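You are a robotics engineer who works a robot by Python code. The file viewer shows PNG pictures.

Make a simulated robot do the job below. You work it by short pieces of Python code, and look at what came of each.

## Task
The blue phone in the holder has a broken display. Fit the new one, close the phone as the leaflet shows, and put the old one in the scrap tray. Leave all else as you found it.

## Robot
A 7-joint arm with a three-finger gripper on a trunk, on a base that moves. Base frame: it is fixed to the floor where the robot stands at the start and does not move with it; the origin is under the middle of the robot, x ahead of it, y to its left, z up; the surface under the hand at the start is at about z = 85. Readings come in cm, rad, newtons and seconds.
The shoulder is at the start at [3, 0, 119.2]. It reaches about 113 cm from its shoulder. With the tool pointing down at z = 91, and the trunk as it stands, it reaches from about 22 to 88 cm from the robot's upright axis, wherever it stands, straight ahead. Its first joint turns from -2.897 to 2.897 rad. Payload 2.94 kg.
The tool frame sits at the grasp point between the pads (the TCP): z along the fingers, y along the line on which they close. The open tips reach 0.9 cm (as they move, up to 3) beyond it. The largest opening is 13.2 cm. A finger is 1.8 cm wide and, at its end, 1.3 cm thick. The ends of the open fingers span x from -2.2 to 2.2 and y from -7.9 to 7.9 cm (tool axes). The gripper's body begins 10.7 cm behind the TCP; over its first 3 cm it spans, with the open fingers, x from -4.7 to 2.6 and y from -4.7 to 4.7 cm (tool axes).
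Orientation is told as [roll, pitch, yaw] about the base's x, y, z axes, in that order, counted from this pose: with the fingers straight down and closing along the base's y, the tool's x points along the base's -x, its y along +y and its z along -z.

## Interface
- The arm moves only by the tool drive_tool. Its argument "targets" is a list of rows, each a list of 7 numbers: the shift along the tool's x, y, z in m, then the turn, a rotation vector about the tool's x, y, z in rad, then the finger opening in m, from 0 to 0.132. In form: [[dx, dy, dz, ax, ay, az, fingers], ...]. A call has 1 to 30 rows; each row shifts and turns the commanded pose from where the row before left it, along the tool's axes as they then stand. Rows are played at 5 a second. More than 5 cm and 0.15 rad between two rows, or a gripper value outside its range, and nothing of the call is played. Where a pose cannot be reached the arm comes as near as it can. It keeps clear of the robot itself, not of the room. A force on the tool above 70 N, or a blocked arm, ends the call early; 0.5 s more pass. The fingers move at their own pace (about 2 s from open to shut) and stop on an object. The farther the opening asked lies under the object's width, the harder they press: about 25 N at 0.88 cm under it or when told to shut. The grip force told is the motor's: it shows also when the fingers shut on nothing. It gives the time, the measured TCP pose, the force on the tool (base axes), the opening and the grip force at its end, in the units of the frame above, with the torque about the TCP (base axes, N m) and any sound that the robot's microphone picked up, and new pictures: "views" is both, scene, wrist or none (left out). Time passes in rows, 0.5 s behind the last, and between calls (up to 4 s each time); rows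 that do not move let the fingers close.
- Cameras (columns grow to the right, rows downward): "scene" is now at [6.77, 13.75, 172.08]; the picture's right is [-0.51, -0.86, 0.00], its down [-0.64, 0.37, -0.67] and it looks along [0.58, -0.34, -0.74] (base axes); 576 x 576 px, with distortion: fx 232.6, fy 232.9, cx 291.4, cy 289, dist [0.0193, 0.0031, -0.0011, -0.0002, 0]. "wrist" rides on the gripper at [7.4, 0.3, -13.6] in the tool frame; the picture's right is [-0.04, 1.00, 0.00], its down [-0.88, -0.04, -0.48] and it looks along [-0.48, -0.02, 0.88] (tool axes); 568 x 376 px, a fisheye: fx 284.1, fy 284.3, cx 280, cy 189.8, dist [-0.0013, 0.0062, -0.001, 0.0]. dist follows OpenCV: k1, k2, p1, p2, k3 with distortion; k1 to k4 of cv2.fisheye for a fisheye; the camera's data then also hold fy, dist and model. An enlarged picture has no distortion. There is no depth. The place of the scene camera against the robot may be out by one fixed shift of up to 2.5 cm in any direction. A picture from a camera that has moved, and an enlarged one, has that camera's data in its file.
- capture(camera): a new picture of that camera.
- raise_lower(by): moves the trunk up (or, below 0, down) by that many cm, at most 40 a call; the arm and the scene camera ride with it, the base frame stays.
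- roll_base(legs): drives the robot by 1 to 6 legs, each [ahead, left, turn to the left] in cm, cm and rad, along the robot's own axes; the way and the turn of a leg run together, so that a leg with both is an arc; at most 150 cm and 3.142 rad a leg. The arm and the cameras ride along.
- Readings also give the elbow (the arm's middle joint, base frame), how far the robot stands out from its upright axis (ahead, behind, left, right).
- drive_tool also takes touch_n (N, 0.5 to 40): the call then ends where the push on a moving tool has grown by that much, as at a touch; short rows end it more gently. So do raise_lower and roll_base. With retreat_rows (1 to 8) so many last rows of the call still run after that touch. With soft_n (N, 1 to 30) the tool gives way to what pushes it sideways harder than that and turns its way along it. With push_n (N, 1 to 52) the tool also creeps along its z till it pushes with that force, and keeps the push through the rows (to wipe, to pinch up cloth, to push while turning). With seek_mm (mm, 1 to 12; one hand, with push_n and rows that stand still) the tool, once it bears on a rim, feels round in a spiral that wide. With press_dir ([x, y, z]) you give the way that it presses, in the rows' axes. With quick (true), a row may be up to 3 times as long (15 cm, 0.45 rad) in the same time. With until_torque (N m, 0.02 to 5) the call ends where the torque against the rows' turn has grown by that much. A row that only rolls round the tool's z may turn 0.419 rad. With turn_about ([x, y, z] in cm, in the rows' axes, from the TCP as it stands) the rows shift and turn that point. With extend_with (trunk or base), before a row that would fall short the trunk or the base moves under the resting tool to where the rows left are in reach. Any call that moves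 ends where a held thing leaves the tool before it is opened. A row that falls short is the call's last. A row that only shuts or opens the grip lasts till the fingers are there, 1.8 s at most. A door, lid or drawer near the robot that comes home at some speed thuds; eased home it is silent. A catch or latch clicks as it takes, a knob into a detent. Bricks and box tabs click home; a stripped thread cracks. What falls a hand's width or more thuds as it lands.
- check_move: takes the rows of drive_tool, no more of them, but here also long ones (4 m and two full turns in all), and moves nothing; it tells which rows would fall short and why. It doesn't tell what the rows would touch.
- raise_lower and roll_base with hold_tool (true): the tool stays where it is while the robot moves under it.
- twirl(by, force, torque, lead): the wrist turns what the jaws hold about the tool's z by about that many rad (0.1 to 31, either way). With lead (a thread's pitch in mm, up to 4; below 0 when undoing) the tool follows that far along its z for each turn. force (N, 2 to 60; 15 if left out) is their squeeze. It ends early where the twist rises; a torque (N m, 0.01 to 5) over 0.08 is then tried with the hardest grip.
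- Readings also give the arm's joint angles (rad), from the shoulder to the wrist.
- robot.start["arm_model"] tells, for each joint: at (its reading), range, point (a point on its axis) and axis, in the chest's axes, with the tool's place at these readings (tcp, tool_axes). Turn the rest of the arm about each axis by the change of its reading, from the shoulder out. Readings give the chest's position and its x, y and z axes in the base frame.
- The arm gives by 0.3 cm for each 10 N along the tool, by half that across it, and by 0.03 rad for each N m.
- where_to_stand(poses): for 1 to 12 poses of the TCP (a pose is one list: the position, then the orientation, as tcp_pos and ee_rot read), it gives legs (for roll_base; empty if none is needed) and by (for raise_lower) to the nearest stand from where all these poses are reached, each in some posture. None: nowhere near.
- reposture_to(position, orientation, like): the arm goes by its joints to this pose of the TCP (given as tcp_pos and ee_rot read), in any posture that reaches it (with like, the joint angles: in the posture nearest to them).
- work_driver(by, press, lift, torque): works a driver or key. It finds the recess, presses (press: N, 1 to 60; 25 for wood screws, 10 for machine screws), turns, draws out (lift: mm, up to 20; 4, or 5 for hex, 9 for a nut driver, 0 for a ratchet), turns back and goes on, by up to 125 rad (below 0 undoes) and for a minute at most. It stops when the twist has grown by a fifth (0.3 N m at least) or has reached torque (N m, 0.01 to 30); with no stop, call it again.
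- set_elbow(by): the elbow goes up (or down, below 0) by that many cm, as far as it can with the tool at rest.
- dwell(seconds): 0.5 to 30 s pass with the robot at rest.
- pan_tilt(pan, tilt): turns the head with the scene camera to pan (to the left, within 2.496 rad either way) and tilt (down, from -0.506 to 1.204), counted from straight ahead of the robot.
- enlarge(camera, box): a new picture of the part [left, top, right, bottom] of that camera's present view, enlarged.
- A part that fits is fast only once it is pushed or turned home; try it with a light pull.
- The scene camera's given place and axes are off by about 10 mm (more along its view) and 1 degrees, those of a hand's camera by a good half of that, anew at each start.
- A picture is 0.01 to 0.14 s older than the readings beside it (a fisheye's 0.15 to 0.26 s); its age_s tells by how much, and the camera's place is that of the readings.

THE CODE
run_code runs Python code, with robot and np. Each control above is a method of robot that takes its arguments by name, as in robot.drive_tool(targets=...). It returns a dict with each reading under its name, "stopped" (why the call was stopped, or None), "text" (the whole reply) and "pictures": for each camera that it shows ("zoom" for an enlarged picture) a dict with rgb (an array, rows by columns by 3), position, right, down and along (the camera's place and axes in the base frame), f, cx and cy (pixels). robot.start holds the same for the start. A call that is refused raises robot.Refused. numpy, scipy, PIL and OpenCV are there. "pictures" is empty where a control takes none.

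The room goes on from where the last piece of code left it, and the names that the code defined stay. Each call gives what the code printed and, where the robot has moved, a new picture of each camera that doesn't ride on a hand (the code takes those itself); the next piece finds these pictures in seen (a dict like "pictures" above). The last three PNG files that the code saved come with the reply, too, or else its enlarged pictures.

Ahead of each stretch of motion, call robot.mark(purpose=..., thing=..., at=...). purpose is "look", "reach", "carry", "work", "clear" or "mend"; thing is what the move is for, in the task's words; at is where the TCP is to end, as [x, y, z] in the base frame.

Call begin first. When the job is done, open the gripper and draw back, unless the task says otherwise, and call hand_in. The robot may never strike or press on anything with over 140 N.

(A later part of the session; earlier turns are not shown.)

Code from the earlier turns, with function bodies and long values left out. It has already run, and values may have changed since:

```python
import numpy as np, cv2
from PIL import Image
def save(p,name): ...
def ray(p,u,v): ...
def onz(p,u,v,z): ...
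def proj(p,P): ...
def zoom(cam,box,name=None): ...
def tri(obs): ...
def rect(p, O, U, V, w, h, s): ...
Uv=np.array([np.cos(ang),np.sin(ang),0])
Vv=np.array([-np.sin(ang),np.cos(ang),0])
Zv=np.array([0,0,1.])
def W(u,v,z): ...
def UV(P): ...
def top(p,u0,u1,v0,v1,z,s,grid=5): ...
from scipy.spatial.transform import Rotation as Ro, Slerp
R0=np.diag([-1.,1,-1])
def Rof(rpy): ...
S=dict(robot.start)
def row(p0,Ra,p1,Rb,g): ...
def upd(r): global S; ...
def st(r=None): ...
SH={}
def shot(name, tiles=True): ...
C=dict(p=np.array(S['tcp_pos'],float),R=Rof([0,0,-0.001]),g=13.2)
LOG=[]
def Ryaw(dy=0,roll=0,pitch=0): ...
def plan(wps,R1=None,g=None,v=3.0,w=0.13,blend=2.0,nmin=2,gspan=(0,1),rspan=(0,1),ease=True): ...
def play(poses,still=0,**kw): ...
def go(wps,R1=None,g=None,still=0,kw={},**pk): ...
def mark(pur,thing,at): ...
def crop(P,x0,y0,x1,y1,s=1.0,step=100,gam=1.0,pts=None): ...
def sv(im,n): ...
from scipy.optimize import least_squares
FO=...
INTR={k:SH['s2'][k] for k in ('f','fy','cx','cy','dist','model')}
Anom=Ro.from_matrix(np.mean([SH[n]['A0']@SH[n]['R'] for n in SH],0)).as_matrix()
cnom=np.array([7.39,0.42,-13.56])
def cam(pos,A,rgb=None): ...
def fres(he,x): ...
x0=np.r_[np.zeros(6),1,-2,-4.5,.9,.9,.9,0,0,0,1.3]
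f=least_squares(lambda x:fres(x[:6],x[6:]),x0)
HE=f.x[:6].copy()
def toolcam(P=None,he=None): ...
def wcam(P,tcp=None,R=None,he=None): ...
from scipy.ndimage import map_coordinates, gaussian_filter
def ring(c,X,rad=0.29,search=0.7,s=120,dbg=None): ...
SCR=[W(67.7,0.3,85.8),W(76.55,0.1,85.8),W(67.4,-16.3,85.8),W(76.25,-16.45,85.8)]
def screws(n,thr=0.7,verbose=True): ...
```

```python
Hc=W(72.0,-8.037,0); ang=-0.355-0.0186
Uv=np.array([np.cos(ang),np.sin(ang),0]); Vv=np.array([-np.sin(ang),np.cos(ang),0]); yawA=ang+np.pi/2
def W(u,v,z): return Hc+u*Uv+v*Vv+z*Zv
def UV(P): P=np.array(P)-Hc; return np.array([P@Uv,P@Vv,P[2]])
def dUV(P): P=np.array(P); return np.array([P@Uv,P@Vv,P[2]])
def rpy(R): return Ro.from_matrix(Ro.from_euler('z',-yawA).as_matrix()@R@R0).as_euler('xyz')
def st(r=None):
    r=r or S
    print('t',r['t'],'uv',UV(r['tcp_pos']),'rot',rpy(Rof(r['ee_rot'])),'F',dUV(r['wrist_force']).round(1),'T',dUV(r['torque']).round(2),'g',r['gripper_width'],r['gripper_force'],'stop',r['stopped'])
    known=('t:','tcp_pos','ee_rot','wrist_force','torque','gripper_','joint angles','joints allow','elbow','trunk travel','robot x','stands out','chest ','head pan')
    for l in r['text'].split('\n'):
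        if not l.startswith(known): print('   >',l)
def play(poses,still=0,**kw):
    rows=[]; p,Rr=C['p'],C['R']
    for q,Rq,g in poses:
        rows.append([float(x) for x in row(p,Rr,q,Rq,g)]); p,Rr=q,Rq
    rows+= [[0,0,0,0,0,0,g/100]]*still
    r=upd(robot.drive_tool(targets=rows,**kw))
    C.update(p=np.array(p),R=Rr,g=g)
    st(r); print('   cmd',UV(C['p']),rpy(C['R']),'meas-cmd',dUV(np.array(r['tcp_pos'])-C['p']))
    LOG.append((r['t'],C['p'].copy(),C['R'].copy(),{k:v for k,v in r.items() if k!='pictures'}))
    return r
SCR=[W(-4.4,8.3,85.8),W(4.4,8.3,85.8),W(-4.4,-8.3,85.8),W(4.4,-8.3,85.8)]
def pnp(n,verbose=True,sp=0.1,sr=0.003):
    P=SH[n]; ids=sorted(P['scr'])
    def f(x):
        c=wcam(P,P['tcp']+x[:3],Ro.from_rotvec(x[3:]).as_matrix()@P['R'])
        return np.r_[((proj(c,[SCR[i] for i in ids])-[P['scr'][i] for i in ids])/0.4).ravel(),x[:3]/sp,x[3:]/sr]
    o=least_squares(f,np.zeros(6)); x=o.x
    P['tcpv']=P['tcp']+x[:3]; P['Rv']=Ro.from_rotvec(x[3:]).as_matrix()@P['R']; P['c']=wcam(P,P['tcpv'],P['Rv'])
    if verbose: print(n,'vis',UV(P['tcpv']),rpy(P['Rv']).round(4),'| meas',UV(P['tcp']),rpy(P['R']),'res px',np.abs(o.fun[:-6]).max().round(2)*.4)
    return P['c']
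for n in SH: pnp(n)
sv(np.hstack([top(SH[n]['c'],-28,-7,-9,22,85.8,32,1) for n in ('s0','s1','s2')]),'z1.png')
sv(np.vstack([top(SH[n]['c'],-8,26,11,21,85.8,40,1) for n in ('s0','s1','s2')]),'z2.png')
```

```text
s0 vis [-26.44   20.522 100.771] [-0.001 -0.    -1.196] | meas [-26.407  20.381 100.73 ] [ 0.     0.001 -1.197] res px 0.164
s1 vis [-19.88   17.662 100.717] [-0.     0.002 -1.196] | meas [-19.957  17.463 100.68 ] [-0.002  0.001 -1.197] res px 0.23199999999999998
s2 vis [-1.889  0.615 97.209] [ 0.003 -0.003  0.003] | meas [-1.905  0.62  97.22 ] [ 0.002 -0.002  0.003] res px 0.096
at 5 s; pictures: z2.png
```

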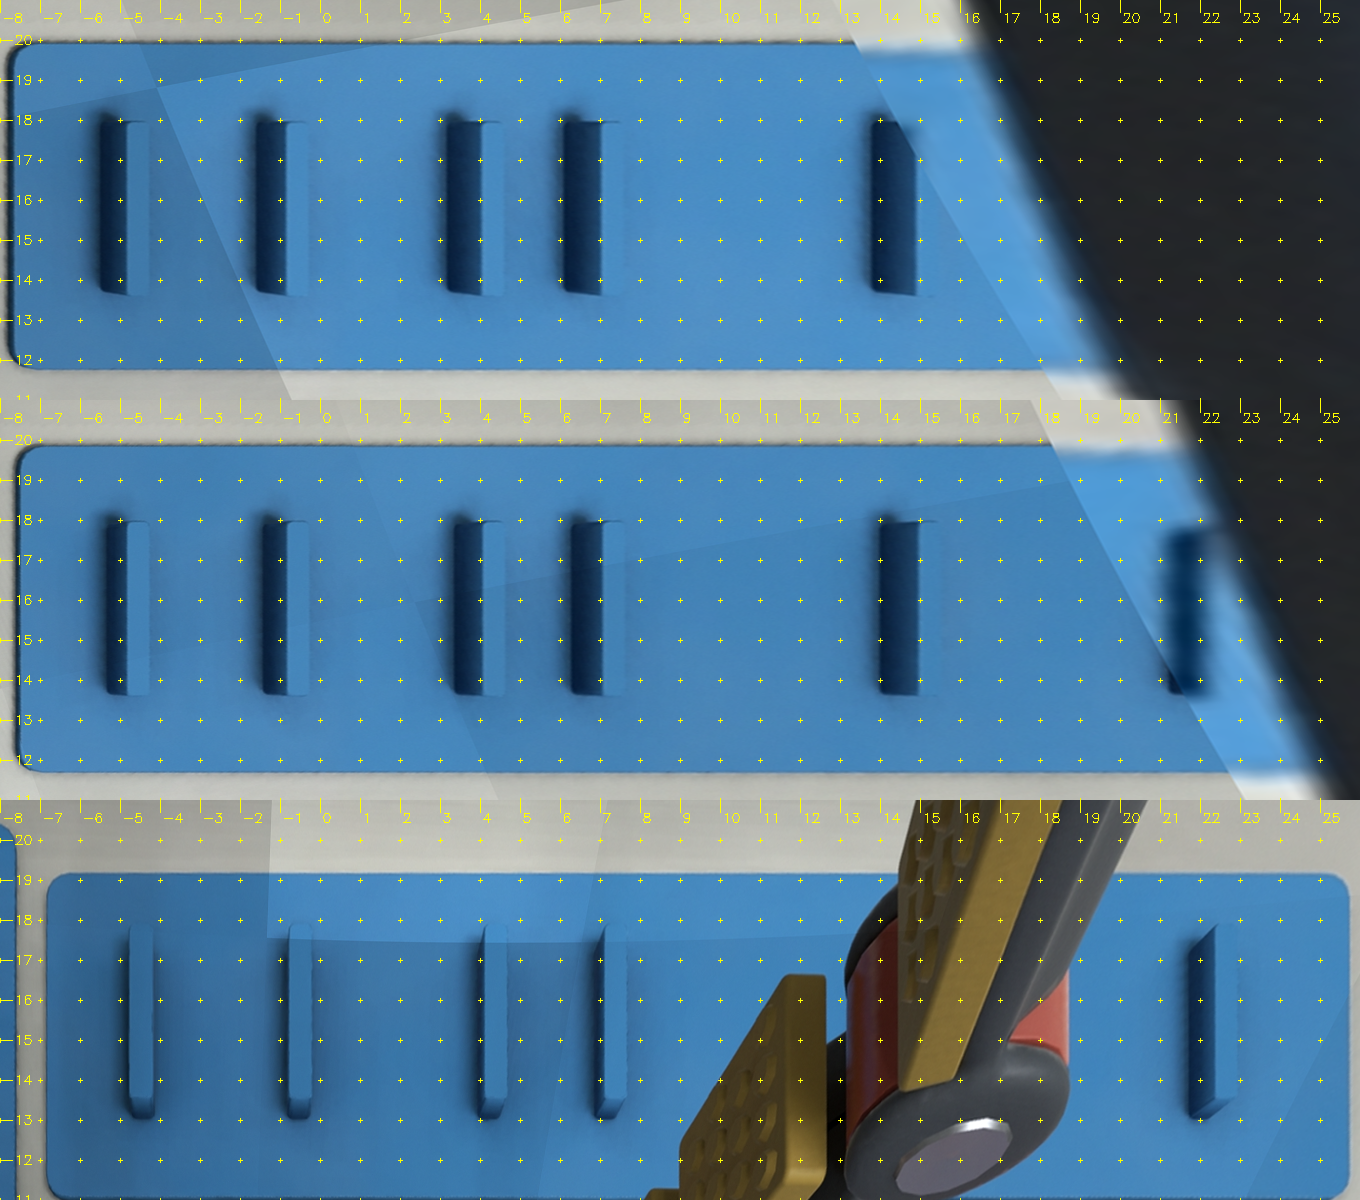

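View /workdir/runs/start0/z1.png

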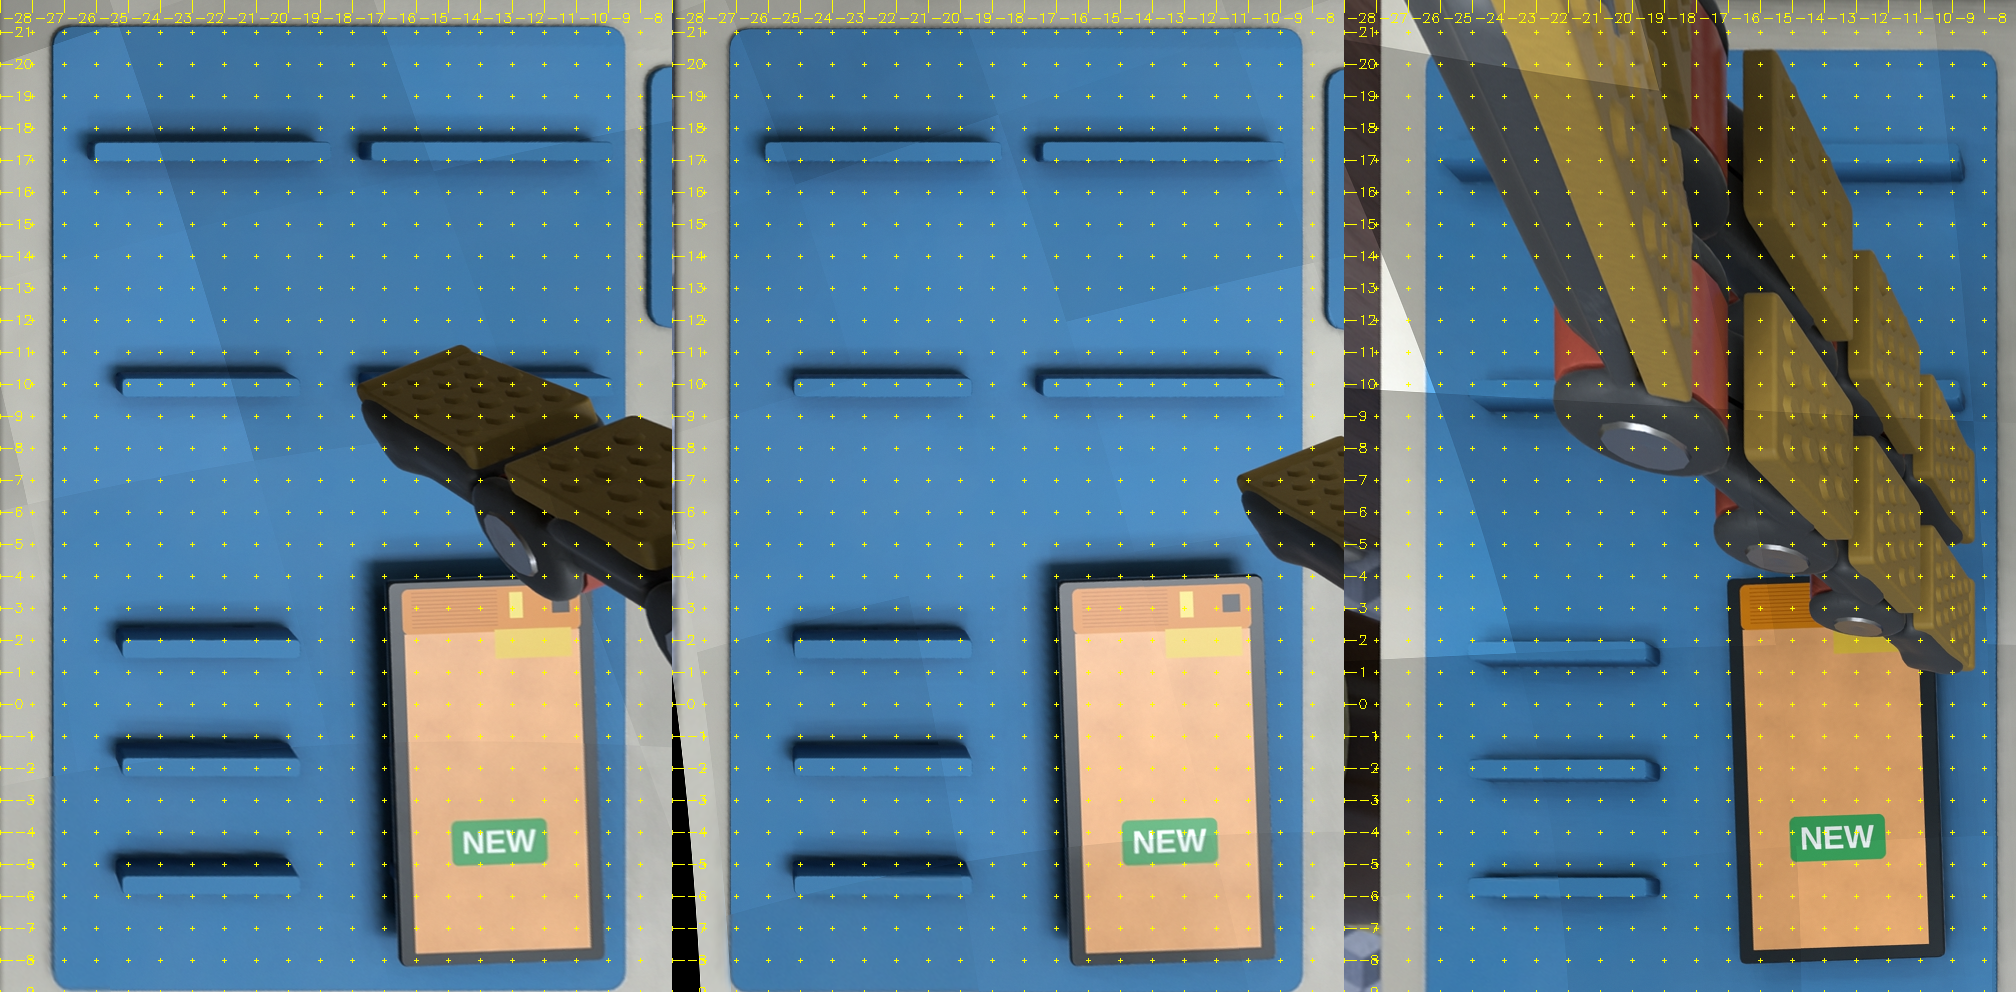

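```python
def sync(n):
    C['p']=SH[n]['tcpv'].copy(); C['R']=SH[n]['Rv'].copy()
def look(n):
    P=shot(n); screws(n,verbose=False); print('screws',sorted(P['scr']))
    if P['scr']: pnp(n)
    else: P['tcpv']=P['tcp']; P['Rv']=P['R']; P['c']=wcam(P)
    print('   vis-cmd',dUV(P['tcpv']-C['p']),(rpy(P['Rv'])-rpy(C['R'])).round(4))
    return P
def tipz(g): return 3.0-5.87+np.sqrt(5.87**2-(g/2-2.09)**2)
sync('s2')
mark('reach','back cover of the blue phone',W(0,0,90.18))
r=go([W(0,0,92.5),W(0,0,90.18)],Ryaw(0),7.8,still=1,v=2.0)
P=look('s3')
zoom('scene',[288,288,336,336],'z1.png');
sv(np.hstack([crop(P,1000,700,1500,1300,1.6,gam=.8),crop(P,1950,700,2450,1300,1.6,gam=.8)]),'z2.png')
```

```text
t 7.2 uv [-0.064 -0.184 90.2  ] rot [0.    0.001 0.008] F [ 0.3 -0.8  0. ] T [ 0.03 -0.01 -0.02] g 7.85 0.0 stop None
   cmd [ 0.    0.   90.18] [ 0.  0. -0.] meas-cmd [-0.064 -0.184  0.02 ]
screws [0, 1, 2, 3]
s3 vis [-0.101  0.025 90.307] [-0.001  0.002  0.007] | meas [-0.064 -0.184 90.2  ] [0.    0.001 0.008] res px 0.168
   vis-cmd [-0.101  0.025  0.127] [-0.001  0.002  0.007]
at 7 s; pictures: scene, w.png, z1.png, z2.png
```

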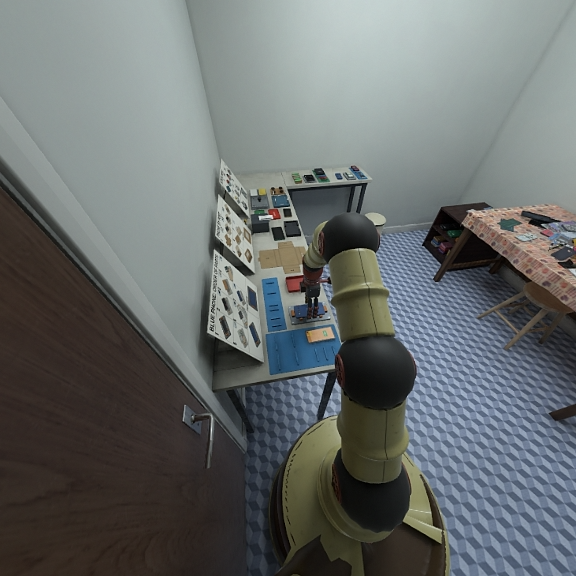

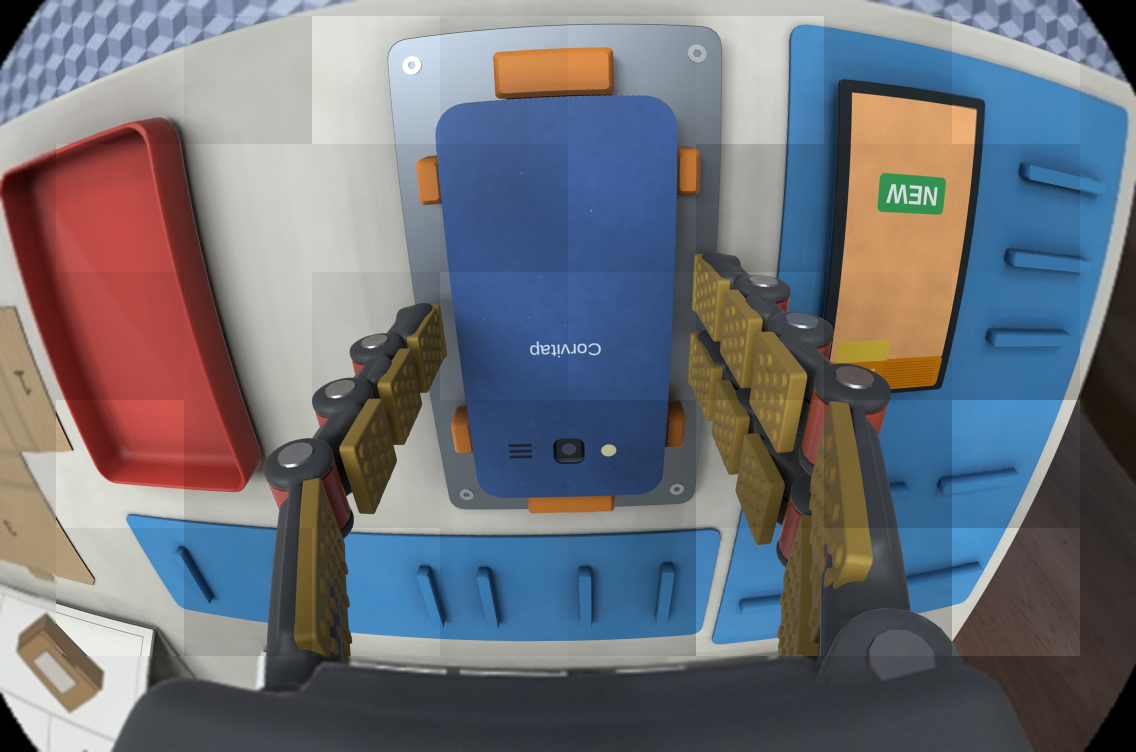

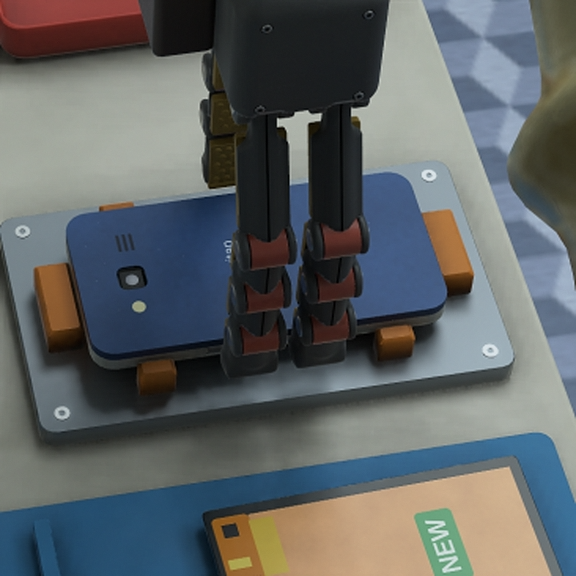

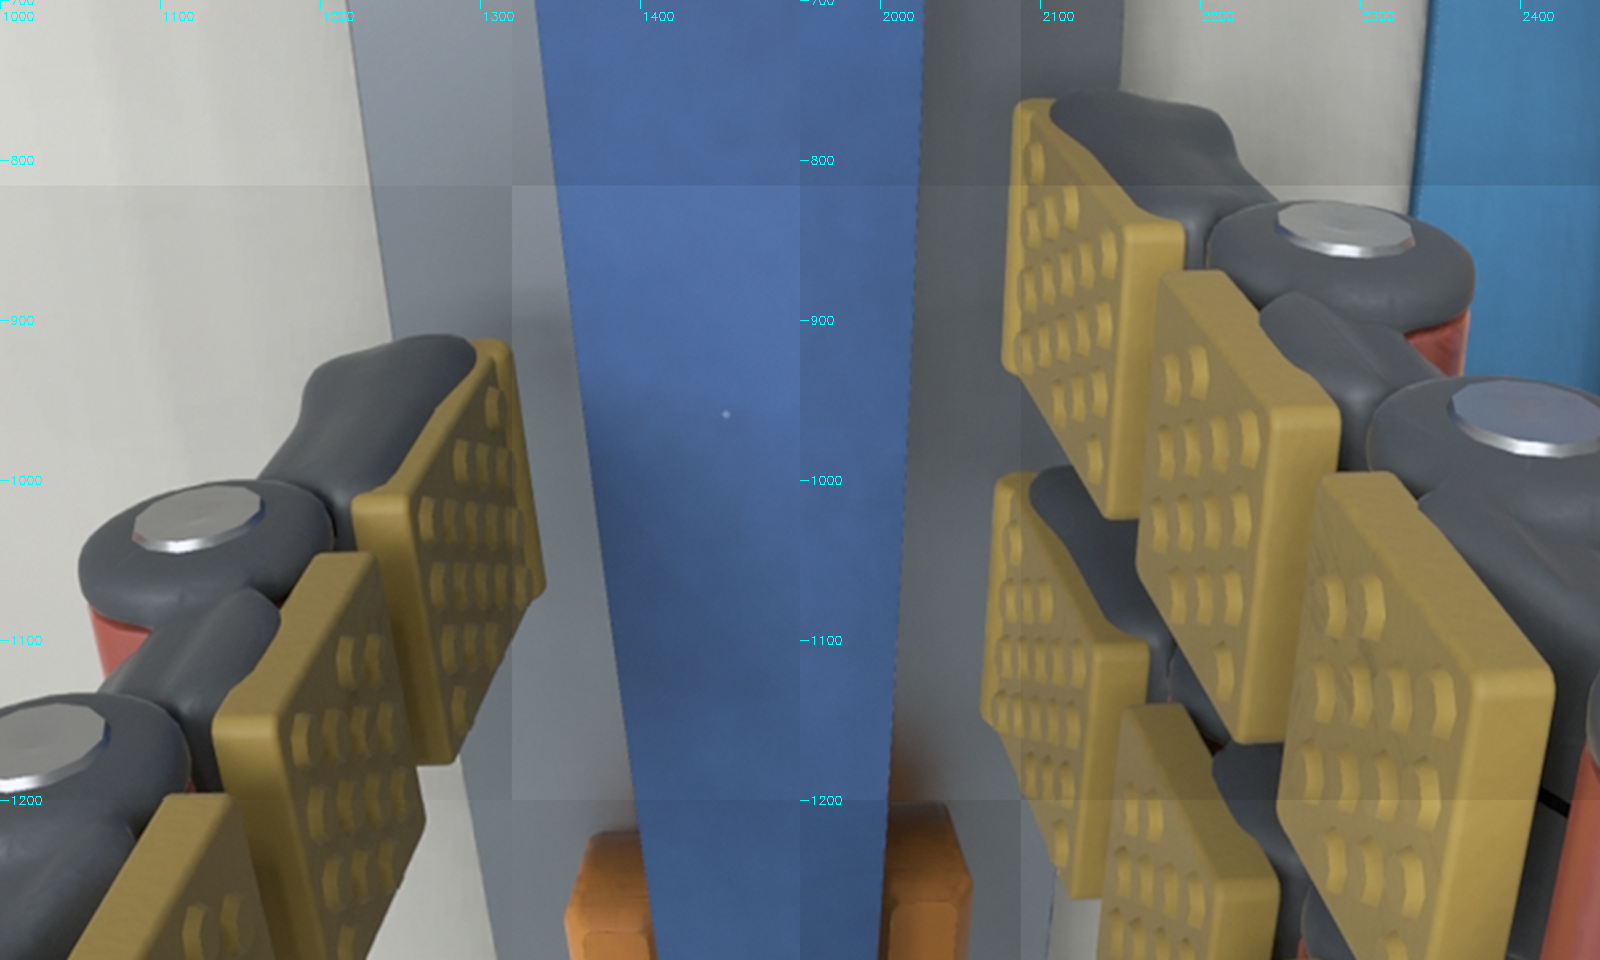

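```python
def blob(c,X,rad=0.3,s=150,dark=False):
    O=np.array(X)-rad*Uv+rad*Vv
    g=rect(c,O,Uv,-Vv,2*rad,2*rad,s).astype(float).mean(2); g=gaussian_filter(g,3)-gaussian_filter(g,12)
    if dark: g=-g
    y,x=np.unravel_index(np.argmax(g),g.shape); return proj(c,O+x/s*Uv-y/s*Vv)[0]
for X in (W(-0.91,-3.56,87.6),W(1.03,-4.75,87.6),W(1.86,5.6,87.6)):
    obs=[(SH[n]['c'],*blob(SH[n]['c'],X)) for n in ('s0','s1','s2','s3')]
    Y,e=tri(obs); print(UV(Y),e)
def edge(c,p0,p1,z,half=0.25,n=25,sign=0,ch=None):
    # strongest edge across the line p0-p1 (u,v); gives points
    p0=np.array(p0,float);p1=np.array(p1,float); d=(p1-p0)/np.linalg.norm(p1-p0); nn=np.array([d[1],-d[0]])
    ts=np.arange(-half,half,0.004); out=[]
    for f_ in np.linspace(0,1,n):
        acc=0
        for e in (-.04,-.02,0,.02,.04):
            q=p0+(p1-p0)*f_+e*d+ts[:,None]*nn
            px=proj(c,Hc+q[:,:1]*Uv+q[:,1:]*Vv+z*Zv).astype(np.float32)
            acc=acc+cv2.remap(c['rgb'],px[None,:,0],px[None,:,1],cv2.INTER_LINEAR)[0].astype(float)
        gr=np.gradient(gaussian_filter(acc,(2.5,0)),axis=0)
        sc_=np.linalg.norm(gr,axis=1) if sign==0 else sign*(gr.sum(1) if ch is None else gr@np.array(ch))
        out.append(p0+(p1-p0)*f_+ts[np.argmax(sc_)]*nn)
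    return np.array(out)
def line(pts,ax):
    # ax=0: u=a+b*v ; ax=1: v=a+b*u
    o=least_squares(lambda q:pts[:,ax]-q[0]-q[1]*pts[:,1-ax],[np.median(pts[:,ax]),0],loss='cauchy',f_scale=.008); return o.x
for n in ('s2','s3'):
    c=SH[n]['c']
    print(n,line(edge(c,(-3.4,-3.5),(-3.4,3.5),87.6),0),line(edge(c,(3.4,-3.5),(3.4,3.5),87.6),0),line(edge(c,(-2.4,6.9),(2.4,6.9),87.6),1),line(edge(c,(-2.4,-6.9),(2.4,-6.9),87.6,half=.08),1))
tc=toolcam(); Y=7.85/2+.015; Z=tipz(7.85); print(Z,proj(tc,[(0.9,-Y,Z),(-.9,-Y,Z),(2.2,Y,Z),(.4,Y,Z),(-.4,Y,Z),(-2.2,Y,Z)]))
```

```text
[-0.92  -3.582 87.655] [0.002, 0.006, 0.007, 0.004]
[ 1.085 -4.674 87.627] [0.319, 0.115, 0.106, 0.101]
[ 1.748  5.456 87.648] [0.084, 0.189, 0.194, 0.444]
s2 [-3.412  0.   ] [ 3.418 -0.001] [6.94  0.001] [-6.913  0.001]
s3 [-3.414  0.001] [ 3.414 -0.   ] [ 6.95  -0.001] [-6.905 -0.001]
2.7058116001170633 [[1317.386  912.591]
 [1339.997 1067.537]
 [2084.412  761.368]
 [2077.146  927.396]
 [2073.357  997.455]
 [2063.909 1145.954]]
at 7 s; pictures: none, as the robot has not moved
```

```python
sync('s3')
mark('reach','back cover of the blue phone',W(0,0,90.22))
r=play([(W(0,0,90.22),Ryaw(0),7.2),(W(0,0,90.22),Ryaw(0),6.0)],still=2)
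P=look('s4')
zoom('scene',[288,288,336,336],'z1.png');
sv(np.hstack([crop(P,1000,700,1500,1300,1.6,gam=.8),crop(P,1950,700,2450,1300,1.6,gam=.8)]),'z2.png')
```

```text
t 9.0 uv [-0.045 -0.123 90.24 ] rot [ 0.002  0.    -0.   ] F [-1.7  2.   2.4] T [ 0.01 -0.04 -0.02] g 6.82 19.4 stop None
   > mean force: [-0.62, 0.89, 1.9]
   cmd [ 0.    0.   90.22] [0. 0. 0.] meas-cmd [-0.045 -0.123  0.02 ]
screws [0, 1, 2, 3]
s4 vis [-0.005 -0.05  90.257] [ 0.001  0.001 -0.001] | meas [-0.045 -0.123 90.24 ] [ 0.002  0.    -0.   ] res px 0.124
   vis-cmd [-0.005 -0.05   0.037] [ 0.001  0.001 -0.001]
at 9 s; pictures: scene, w.png, z1.png, z2.png
```

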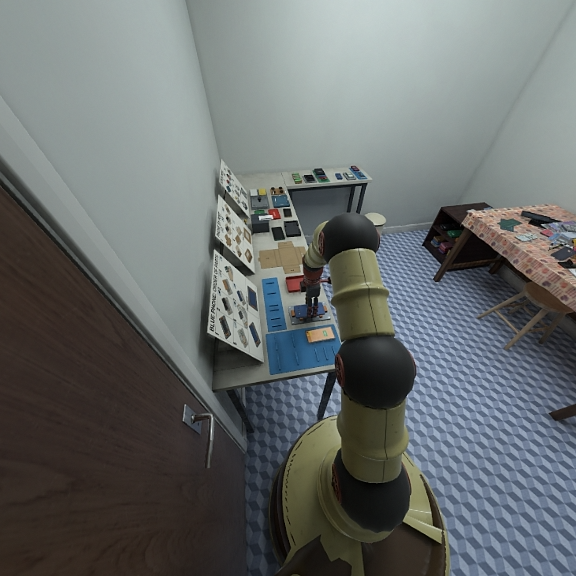

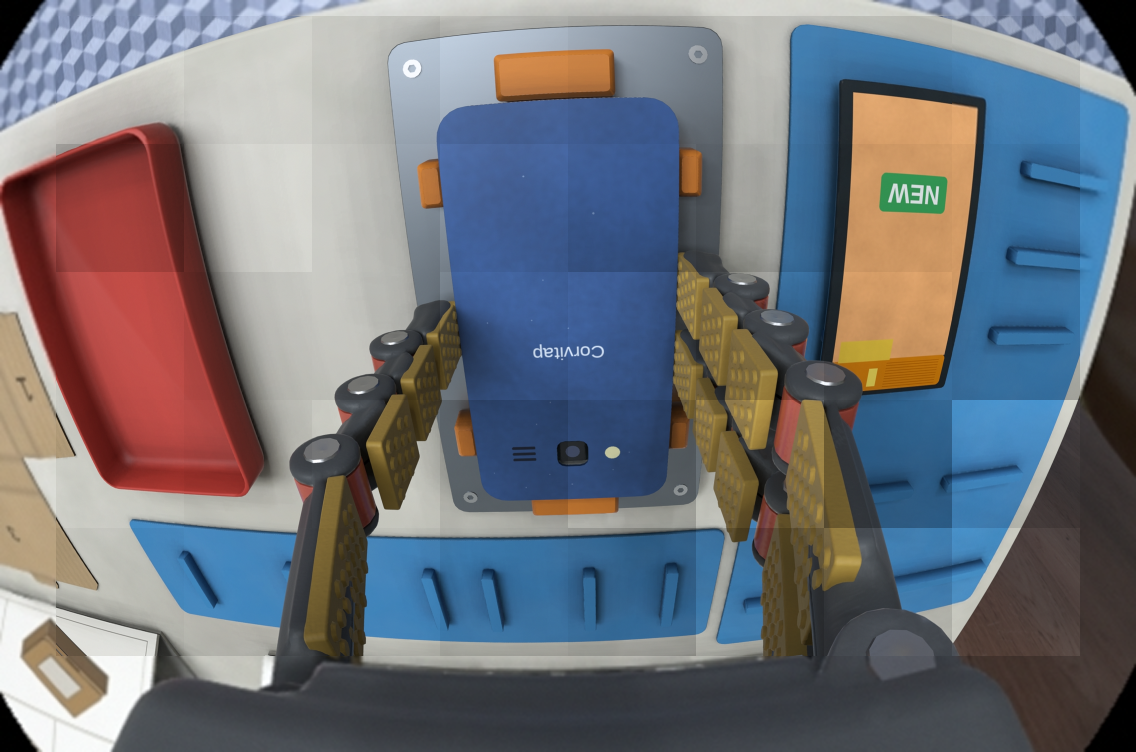

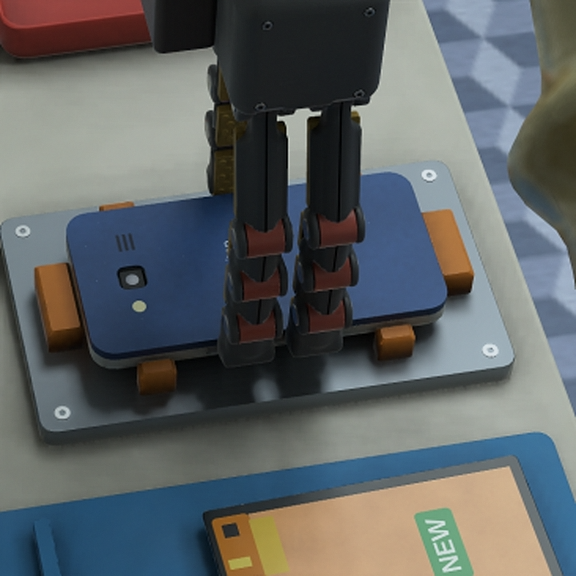

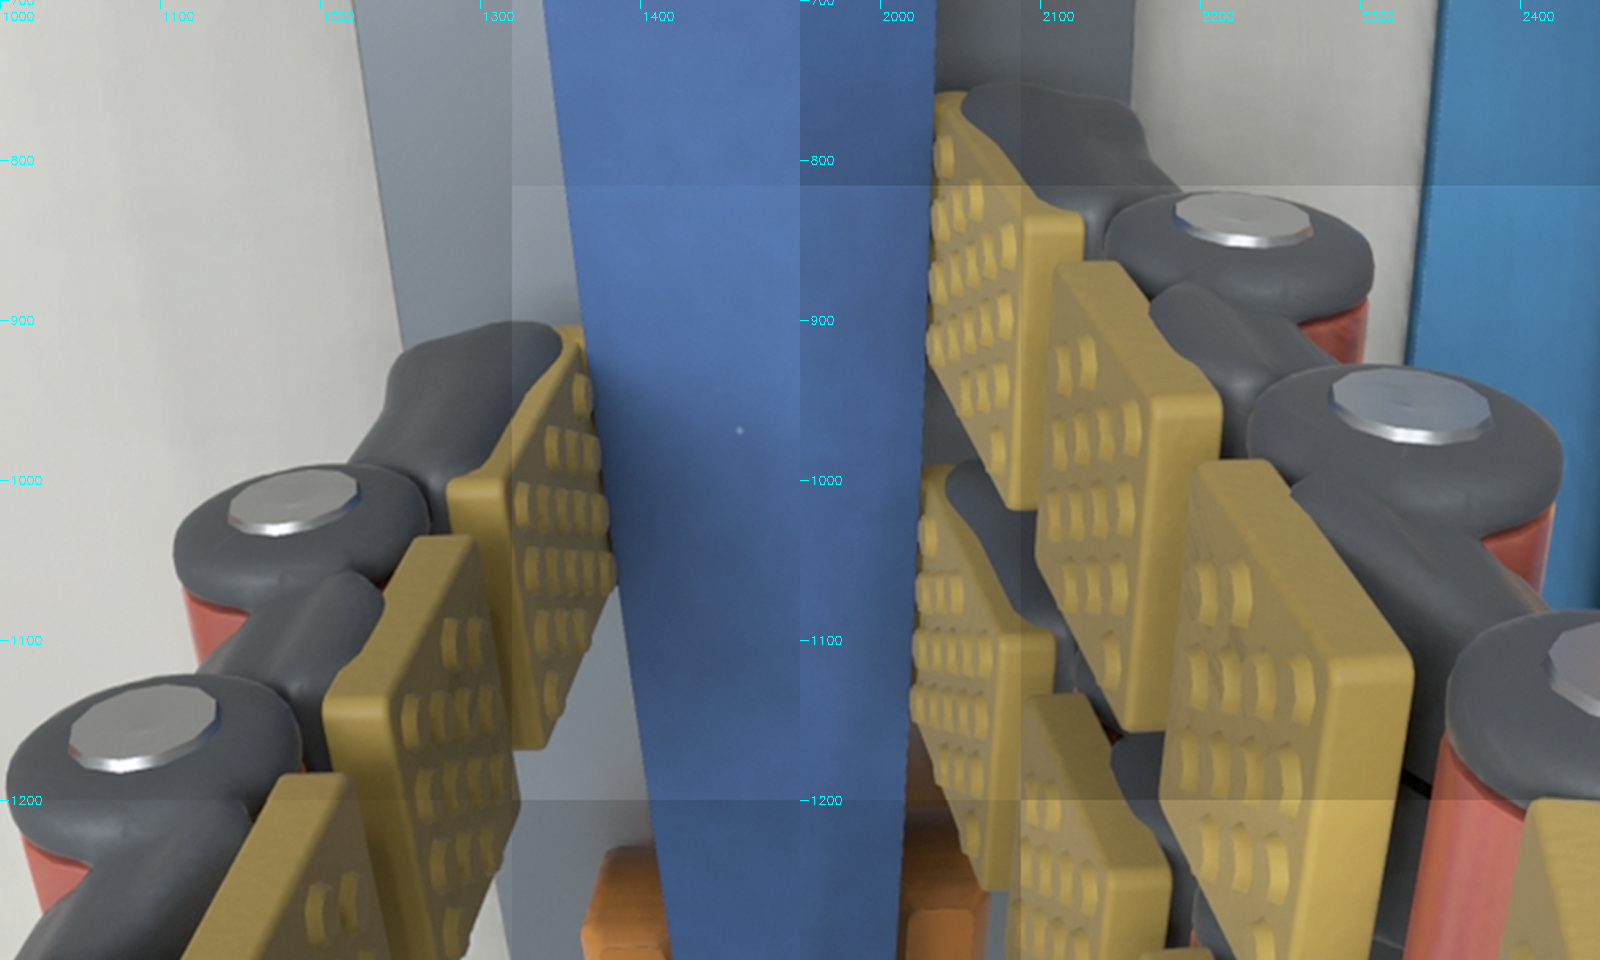

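```python
mark('work','back cover of the blue phone',W(0,0,92.7))
r=go([W(0,0,92.7)],g=6.0,v=0.5,still=1,kw=dict(touch_n=30))
P=look('s5')
zoom('scene',[288,288,336,336],'z1.png');
```

```text
t 10.8 uv [ 0.059 -0.06  92.53 ] rot [ 0.002  0.    -0.   ] F [0.5 1.  0.2] T [0.03 0.01 0.05] g 6.82 19.4 stop None
   > heard: pop
   cmd [ 0.   0.  92.7] [0. 0. 0.] meas-cmd [ 0.059 -0.06  -0.17 ]
screws [2, 3]
s5 vis [-0.021 -0.011 92.621] [ 0.003  0.    -0.002] | meas [ 0.059 -0.06  92.53 ] [ 0.002  0.    -0.   ] res px 0.048
   vis-cmd [-0.021 -0.011 -0.079] [ 0.003  0.    -0.002]
at 11 s; pictures: scene, w.png, z1.png
```

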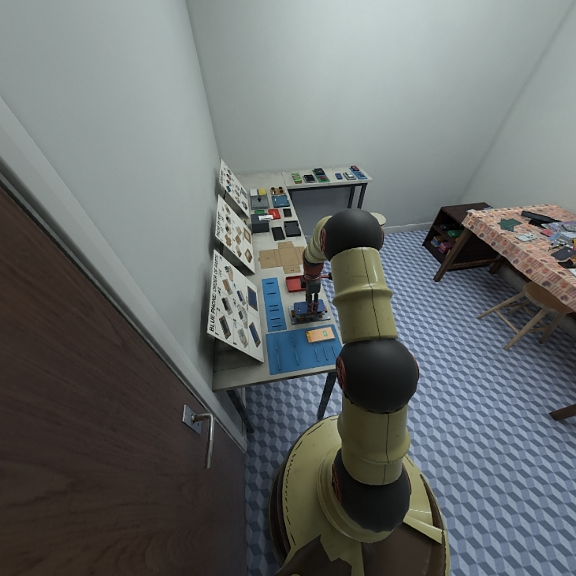

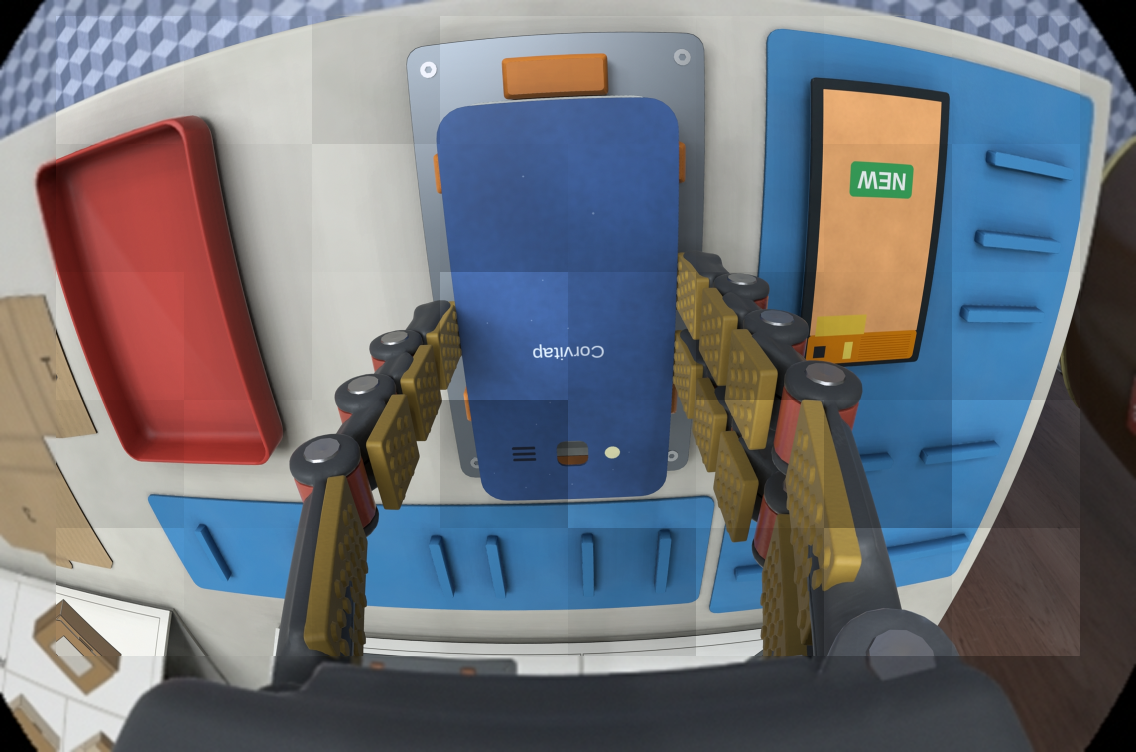

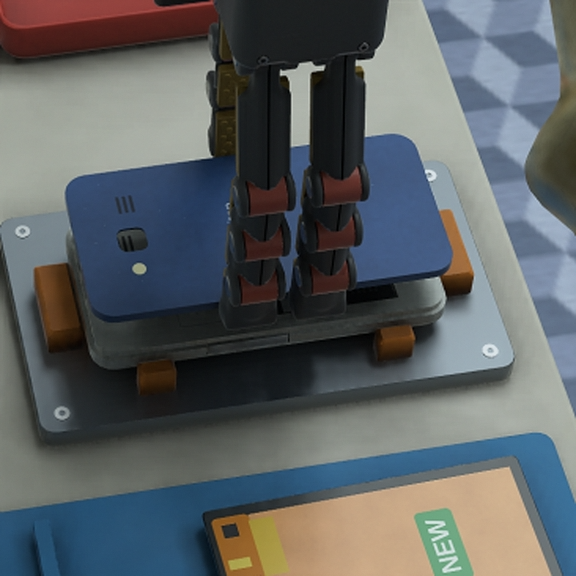

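```python
mark('carry','back cover of the blue phone',W(-13.6,13.6,88.8))
r=go([W(-13.6,13.6,92.4),W(-13.6,13.6,89.3)],v=3.0,blend=3)
r=go([W(-13.6,13.6,88.75)],v=0.25,still=2,kw=dict(touch_n=3))
P=look('s6')
zoom('scene',[288,288,336,336],'z1.png');
sv(top(P['c'],-6,6,-10,10,87.4,55,1),'z2.png')
```

```text
t 13.7 uv [-13.401  13.535  89.13 ] rot [ 0.002  0.002 -0.   ] F [ 0.7 -0.2 -0.8] T [-0.04  0.01  0.  ] g 6.82 19.3 stop None
   cmd [-13.6  13.6  89.3] [0. 0. 0.] meas-cmd [ 0.199 -0.065 -0.17 ]
t 15.2 uv [-13.364  13.496  88.67 ] rot [ 0.001  0.002 -0.   ] F [0.2 0.7 1.7] T [ 0.03 -0.08  0.  ] g 6.82 19.6 stop stopped in row 5: the force on the tool changed by as much as was asked; the commanded pose now lies on the row's line, as far along as the tool got
   > mean force: [0.29, 0.11, 1.03]
   > stopped in row 5: the force on the tool changed by as much as was asked; the commanded pose now lies on the row's line, as far along as the tool got
   cmd [-13.6   13.6   88.75] [0. 0. 0.] meas-cmd [ 0.236 -0.104 -0.08 ]
screws [0, 1]
s6 vis [-13.525  13.552  88.697] [-0.001  0.002 -0.001] | meas [-13.364  13.496  88.67 ] [ 0.001  0.002 -0.   ] res px 0.07600000000000001
   vis-cmd [ 0.075 -0.048 -0.053] [-0.001  0.002 -0.001]
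at 15 s; pictures: scene, w.png, z1.png, z2.png
```

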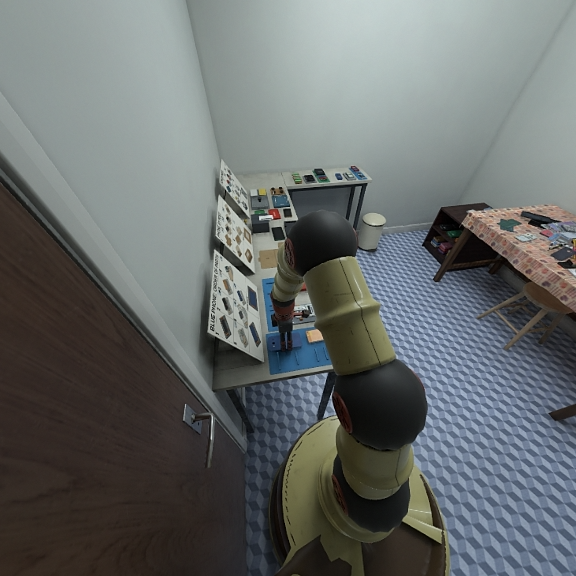

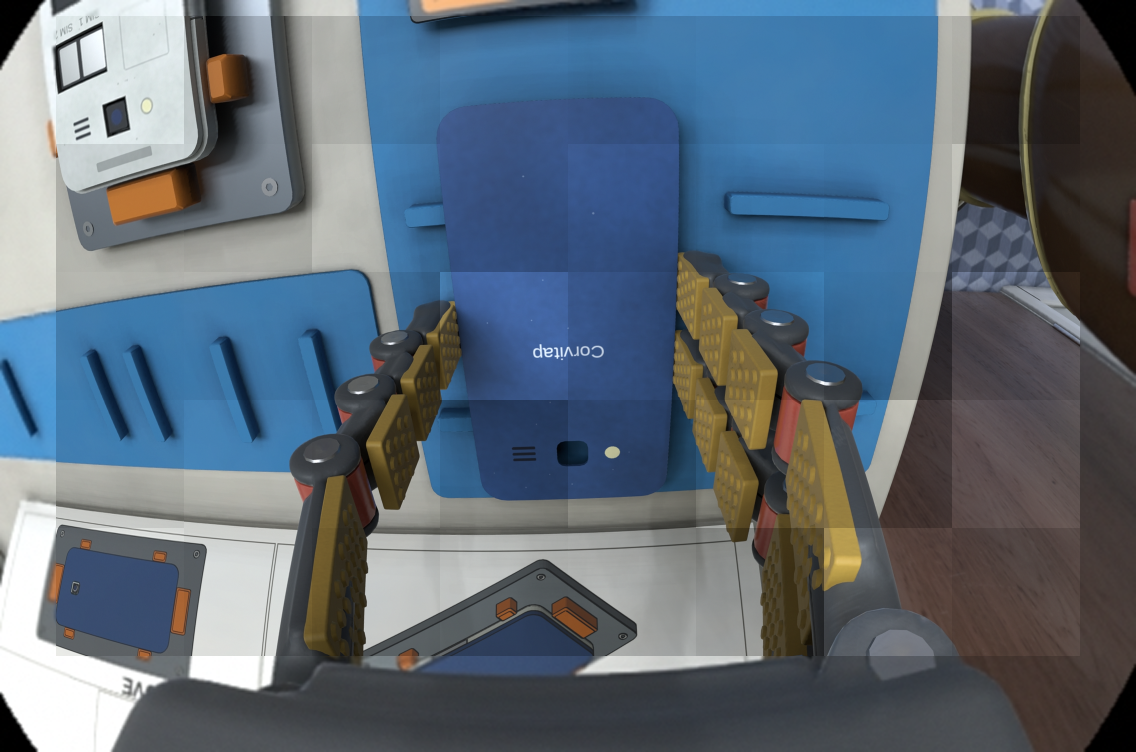

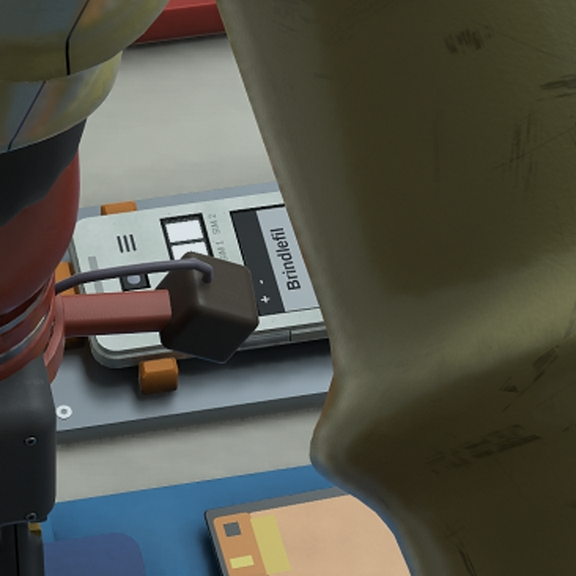

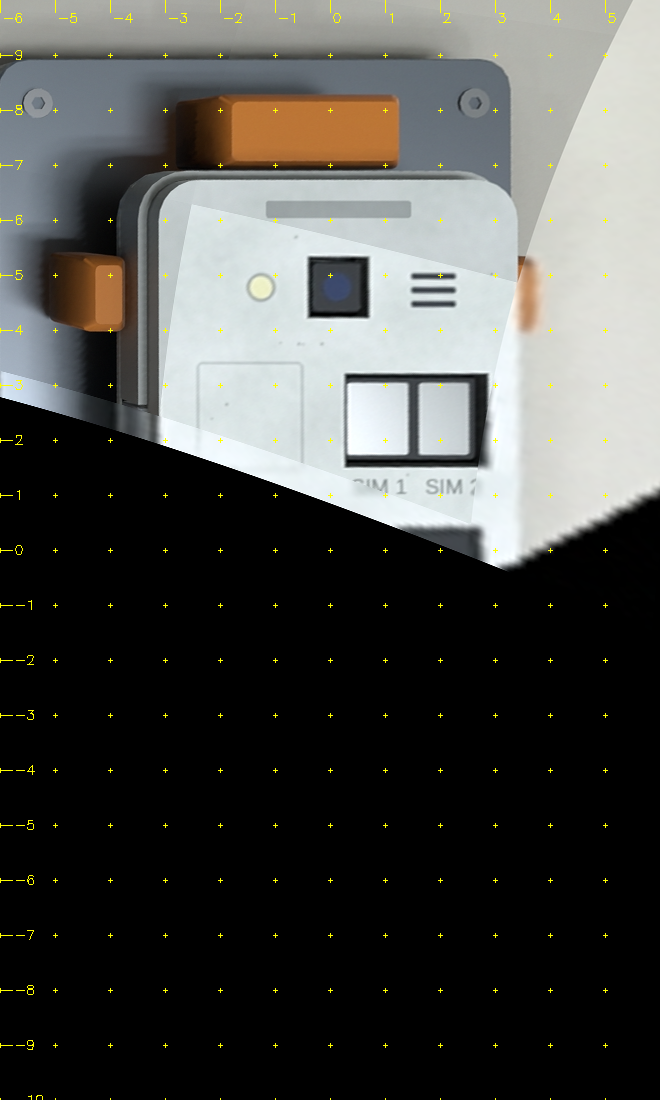

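```python
C['p']=W(-13.6,13.6,88.77)
mark('clear','back cover of the blue phone',W(-13.6,13.6,92))
r=play([(C['p'],C['R'],7.8)])
P=look('s7')
mark('reach','battery of the blue phone',W(0,-2.6,90.3))
r=go([W(-13.6,13.6,93),W(-8,3,97)],v=3.0,blend=2.5,still=1)
P=look('s8')
zoom('scene',[288,288,336,336],'z1.png');
sv(top(P['c'],-6,6,-10,10,87.55,60,1),'z2.png')
```

```text
t 16.0 uv [-13.307  13.486  88.65 ] rot [ 0.001  0.002 -0.   ] F [ 0.1 -0.9  0.8] T [-0.02 -0.02 -0.02] g 7.86 0.0 stop None
   > mean force: [-0.08, 0.05, 0.54]
   cmd [-13.6   13.6   88.77] [0. 0. 0.] meas-cmd [ 0.293 -0.114 -0.12 ]
screws [0, 1]
s7 vis [-13.438  13.574  88.687] [-0.001  0.002 -0.001] | meas [-13.307  13.486  88.65 ] [ 0.001  0.002 -0.   ] res px 0.068
   vis-cmd [ 0.162 -0.026 -0.083] [-0.001  0.002 -0.001]
t 18.9 uv [-7.964  3.089 96.92 ] rot [ 0.002  0.    -0.   ] F [-0.1  0.3 -0.2] T [ 0.   -0.03  0.01] g 7.86 0.1 stop None
   cmd [-8.  3. 97.] [0. 0. 0.] meas-cmd [ 0.036  0.089 -0.08 ]
screws [0, 1, 3]
s8 vis [-7.922  2.993 96.949] [ 0.     0.    -0.001] | meas [-7.964  3.089 96.92 ] [ 0.002  0.    -0.   ] res px 0.22000000000000003
   vis-cmd [ 0.078 -0.007 -0.051] [ 0.     0.    -0.001]
at 19 s; pictures: scene, w.png, z1.png, z2.png
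```

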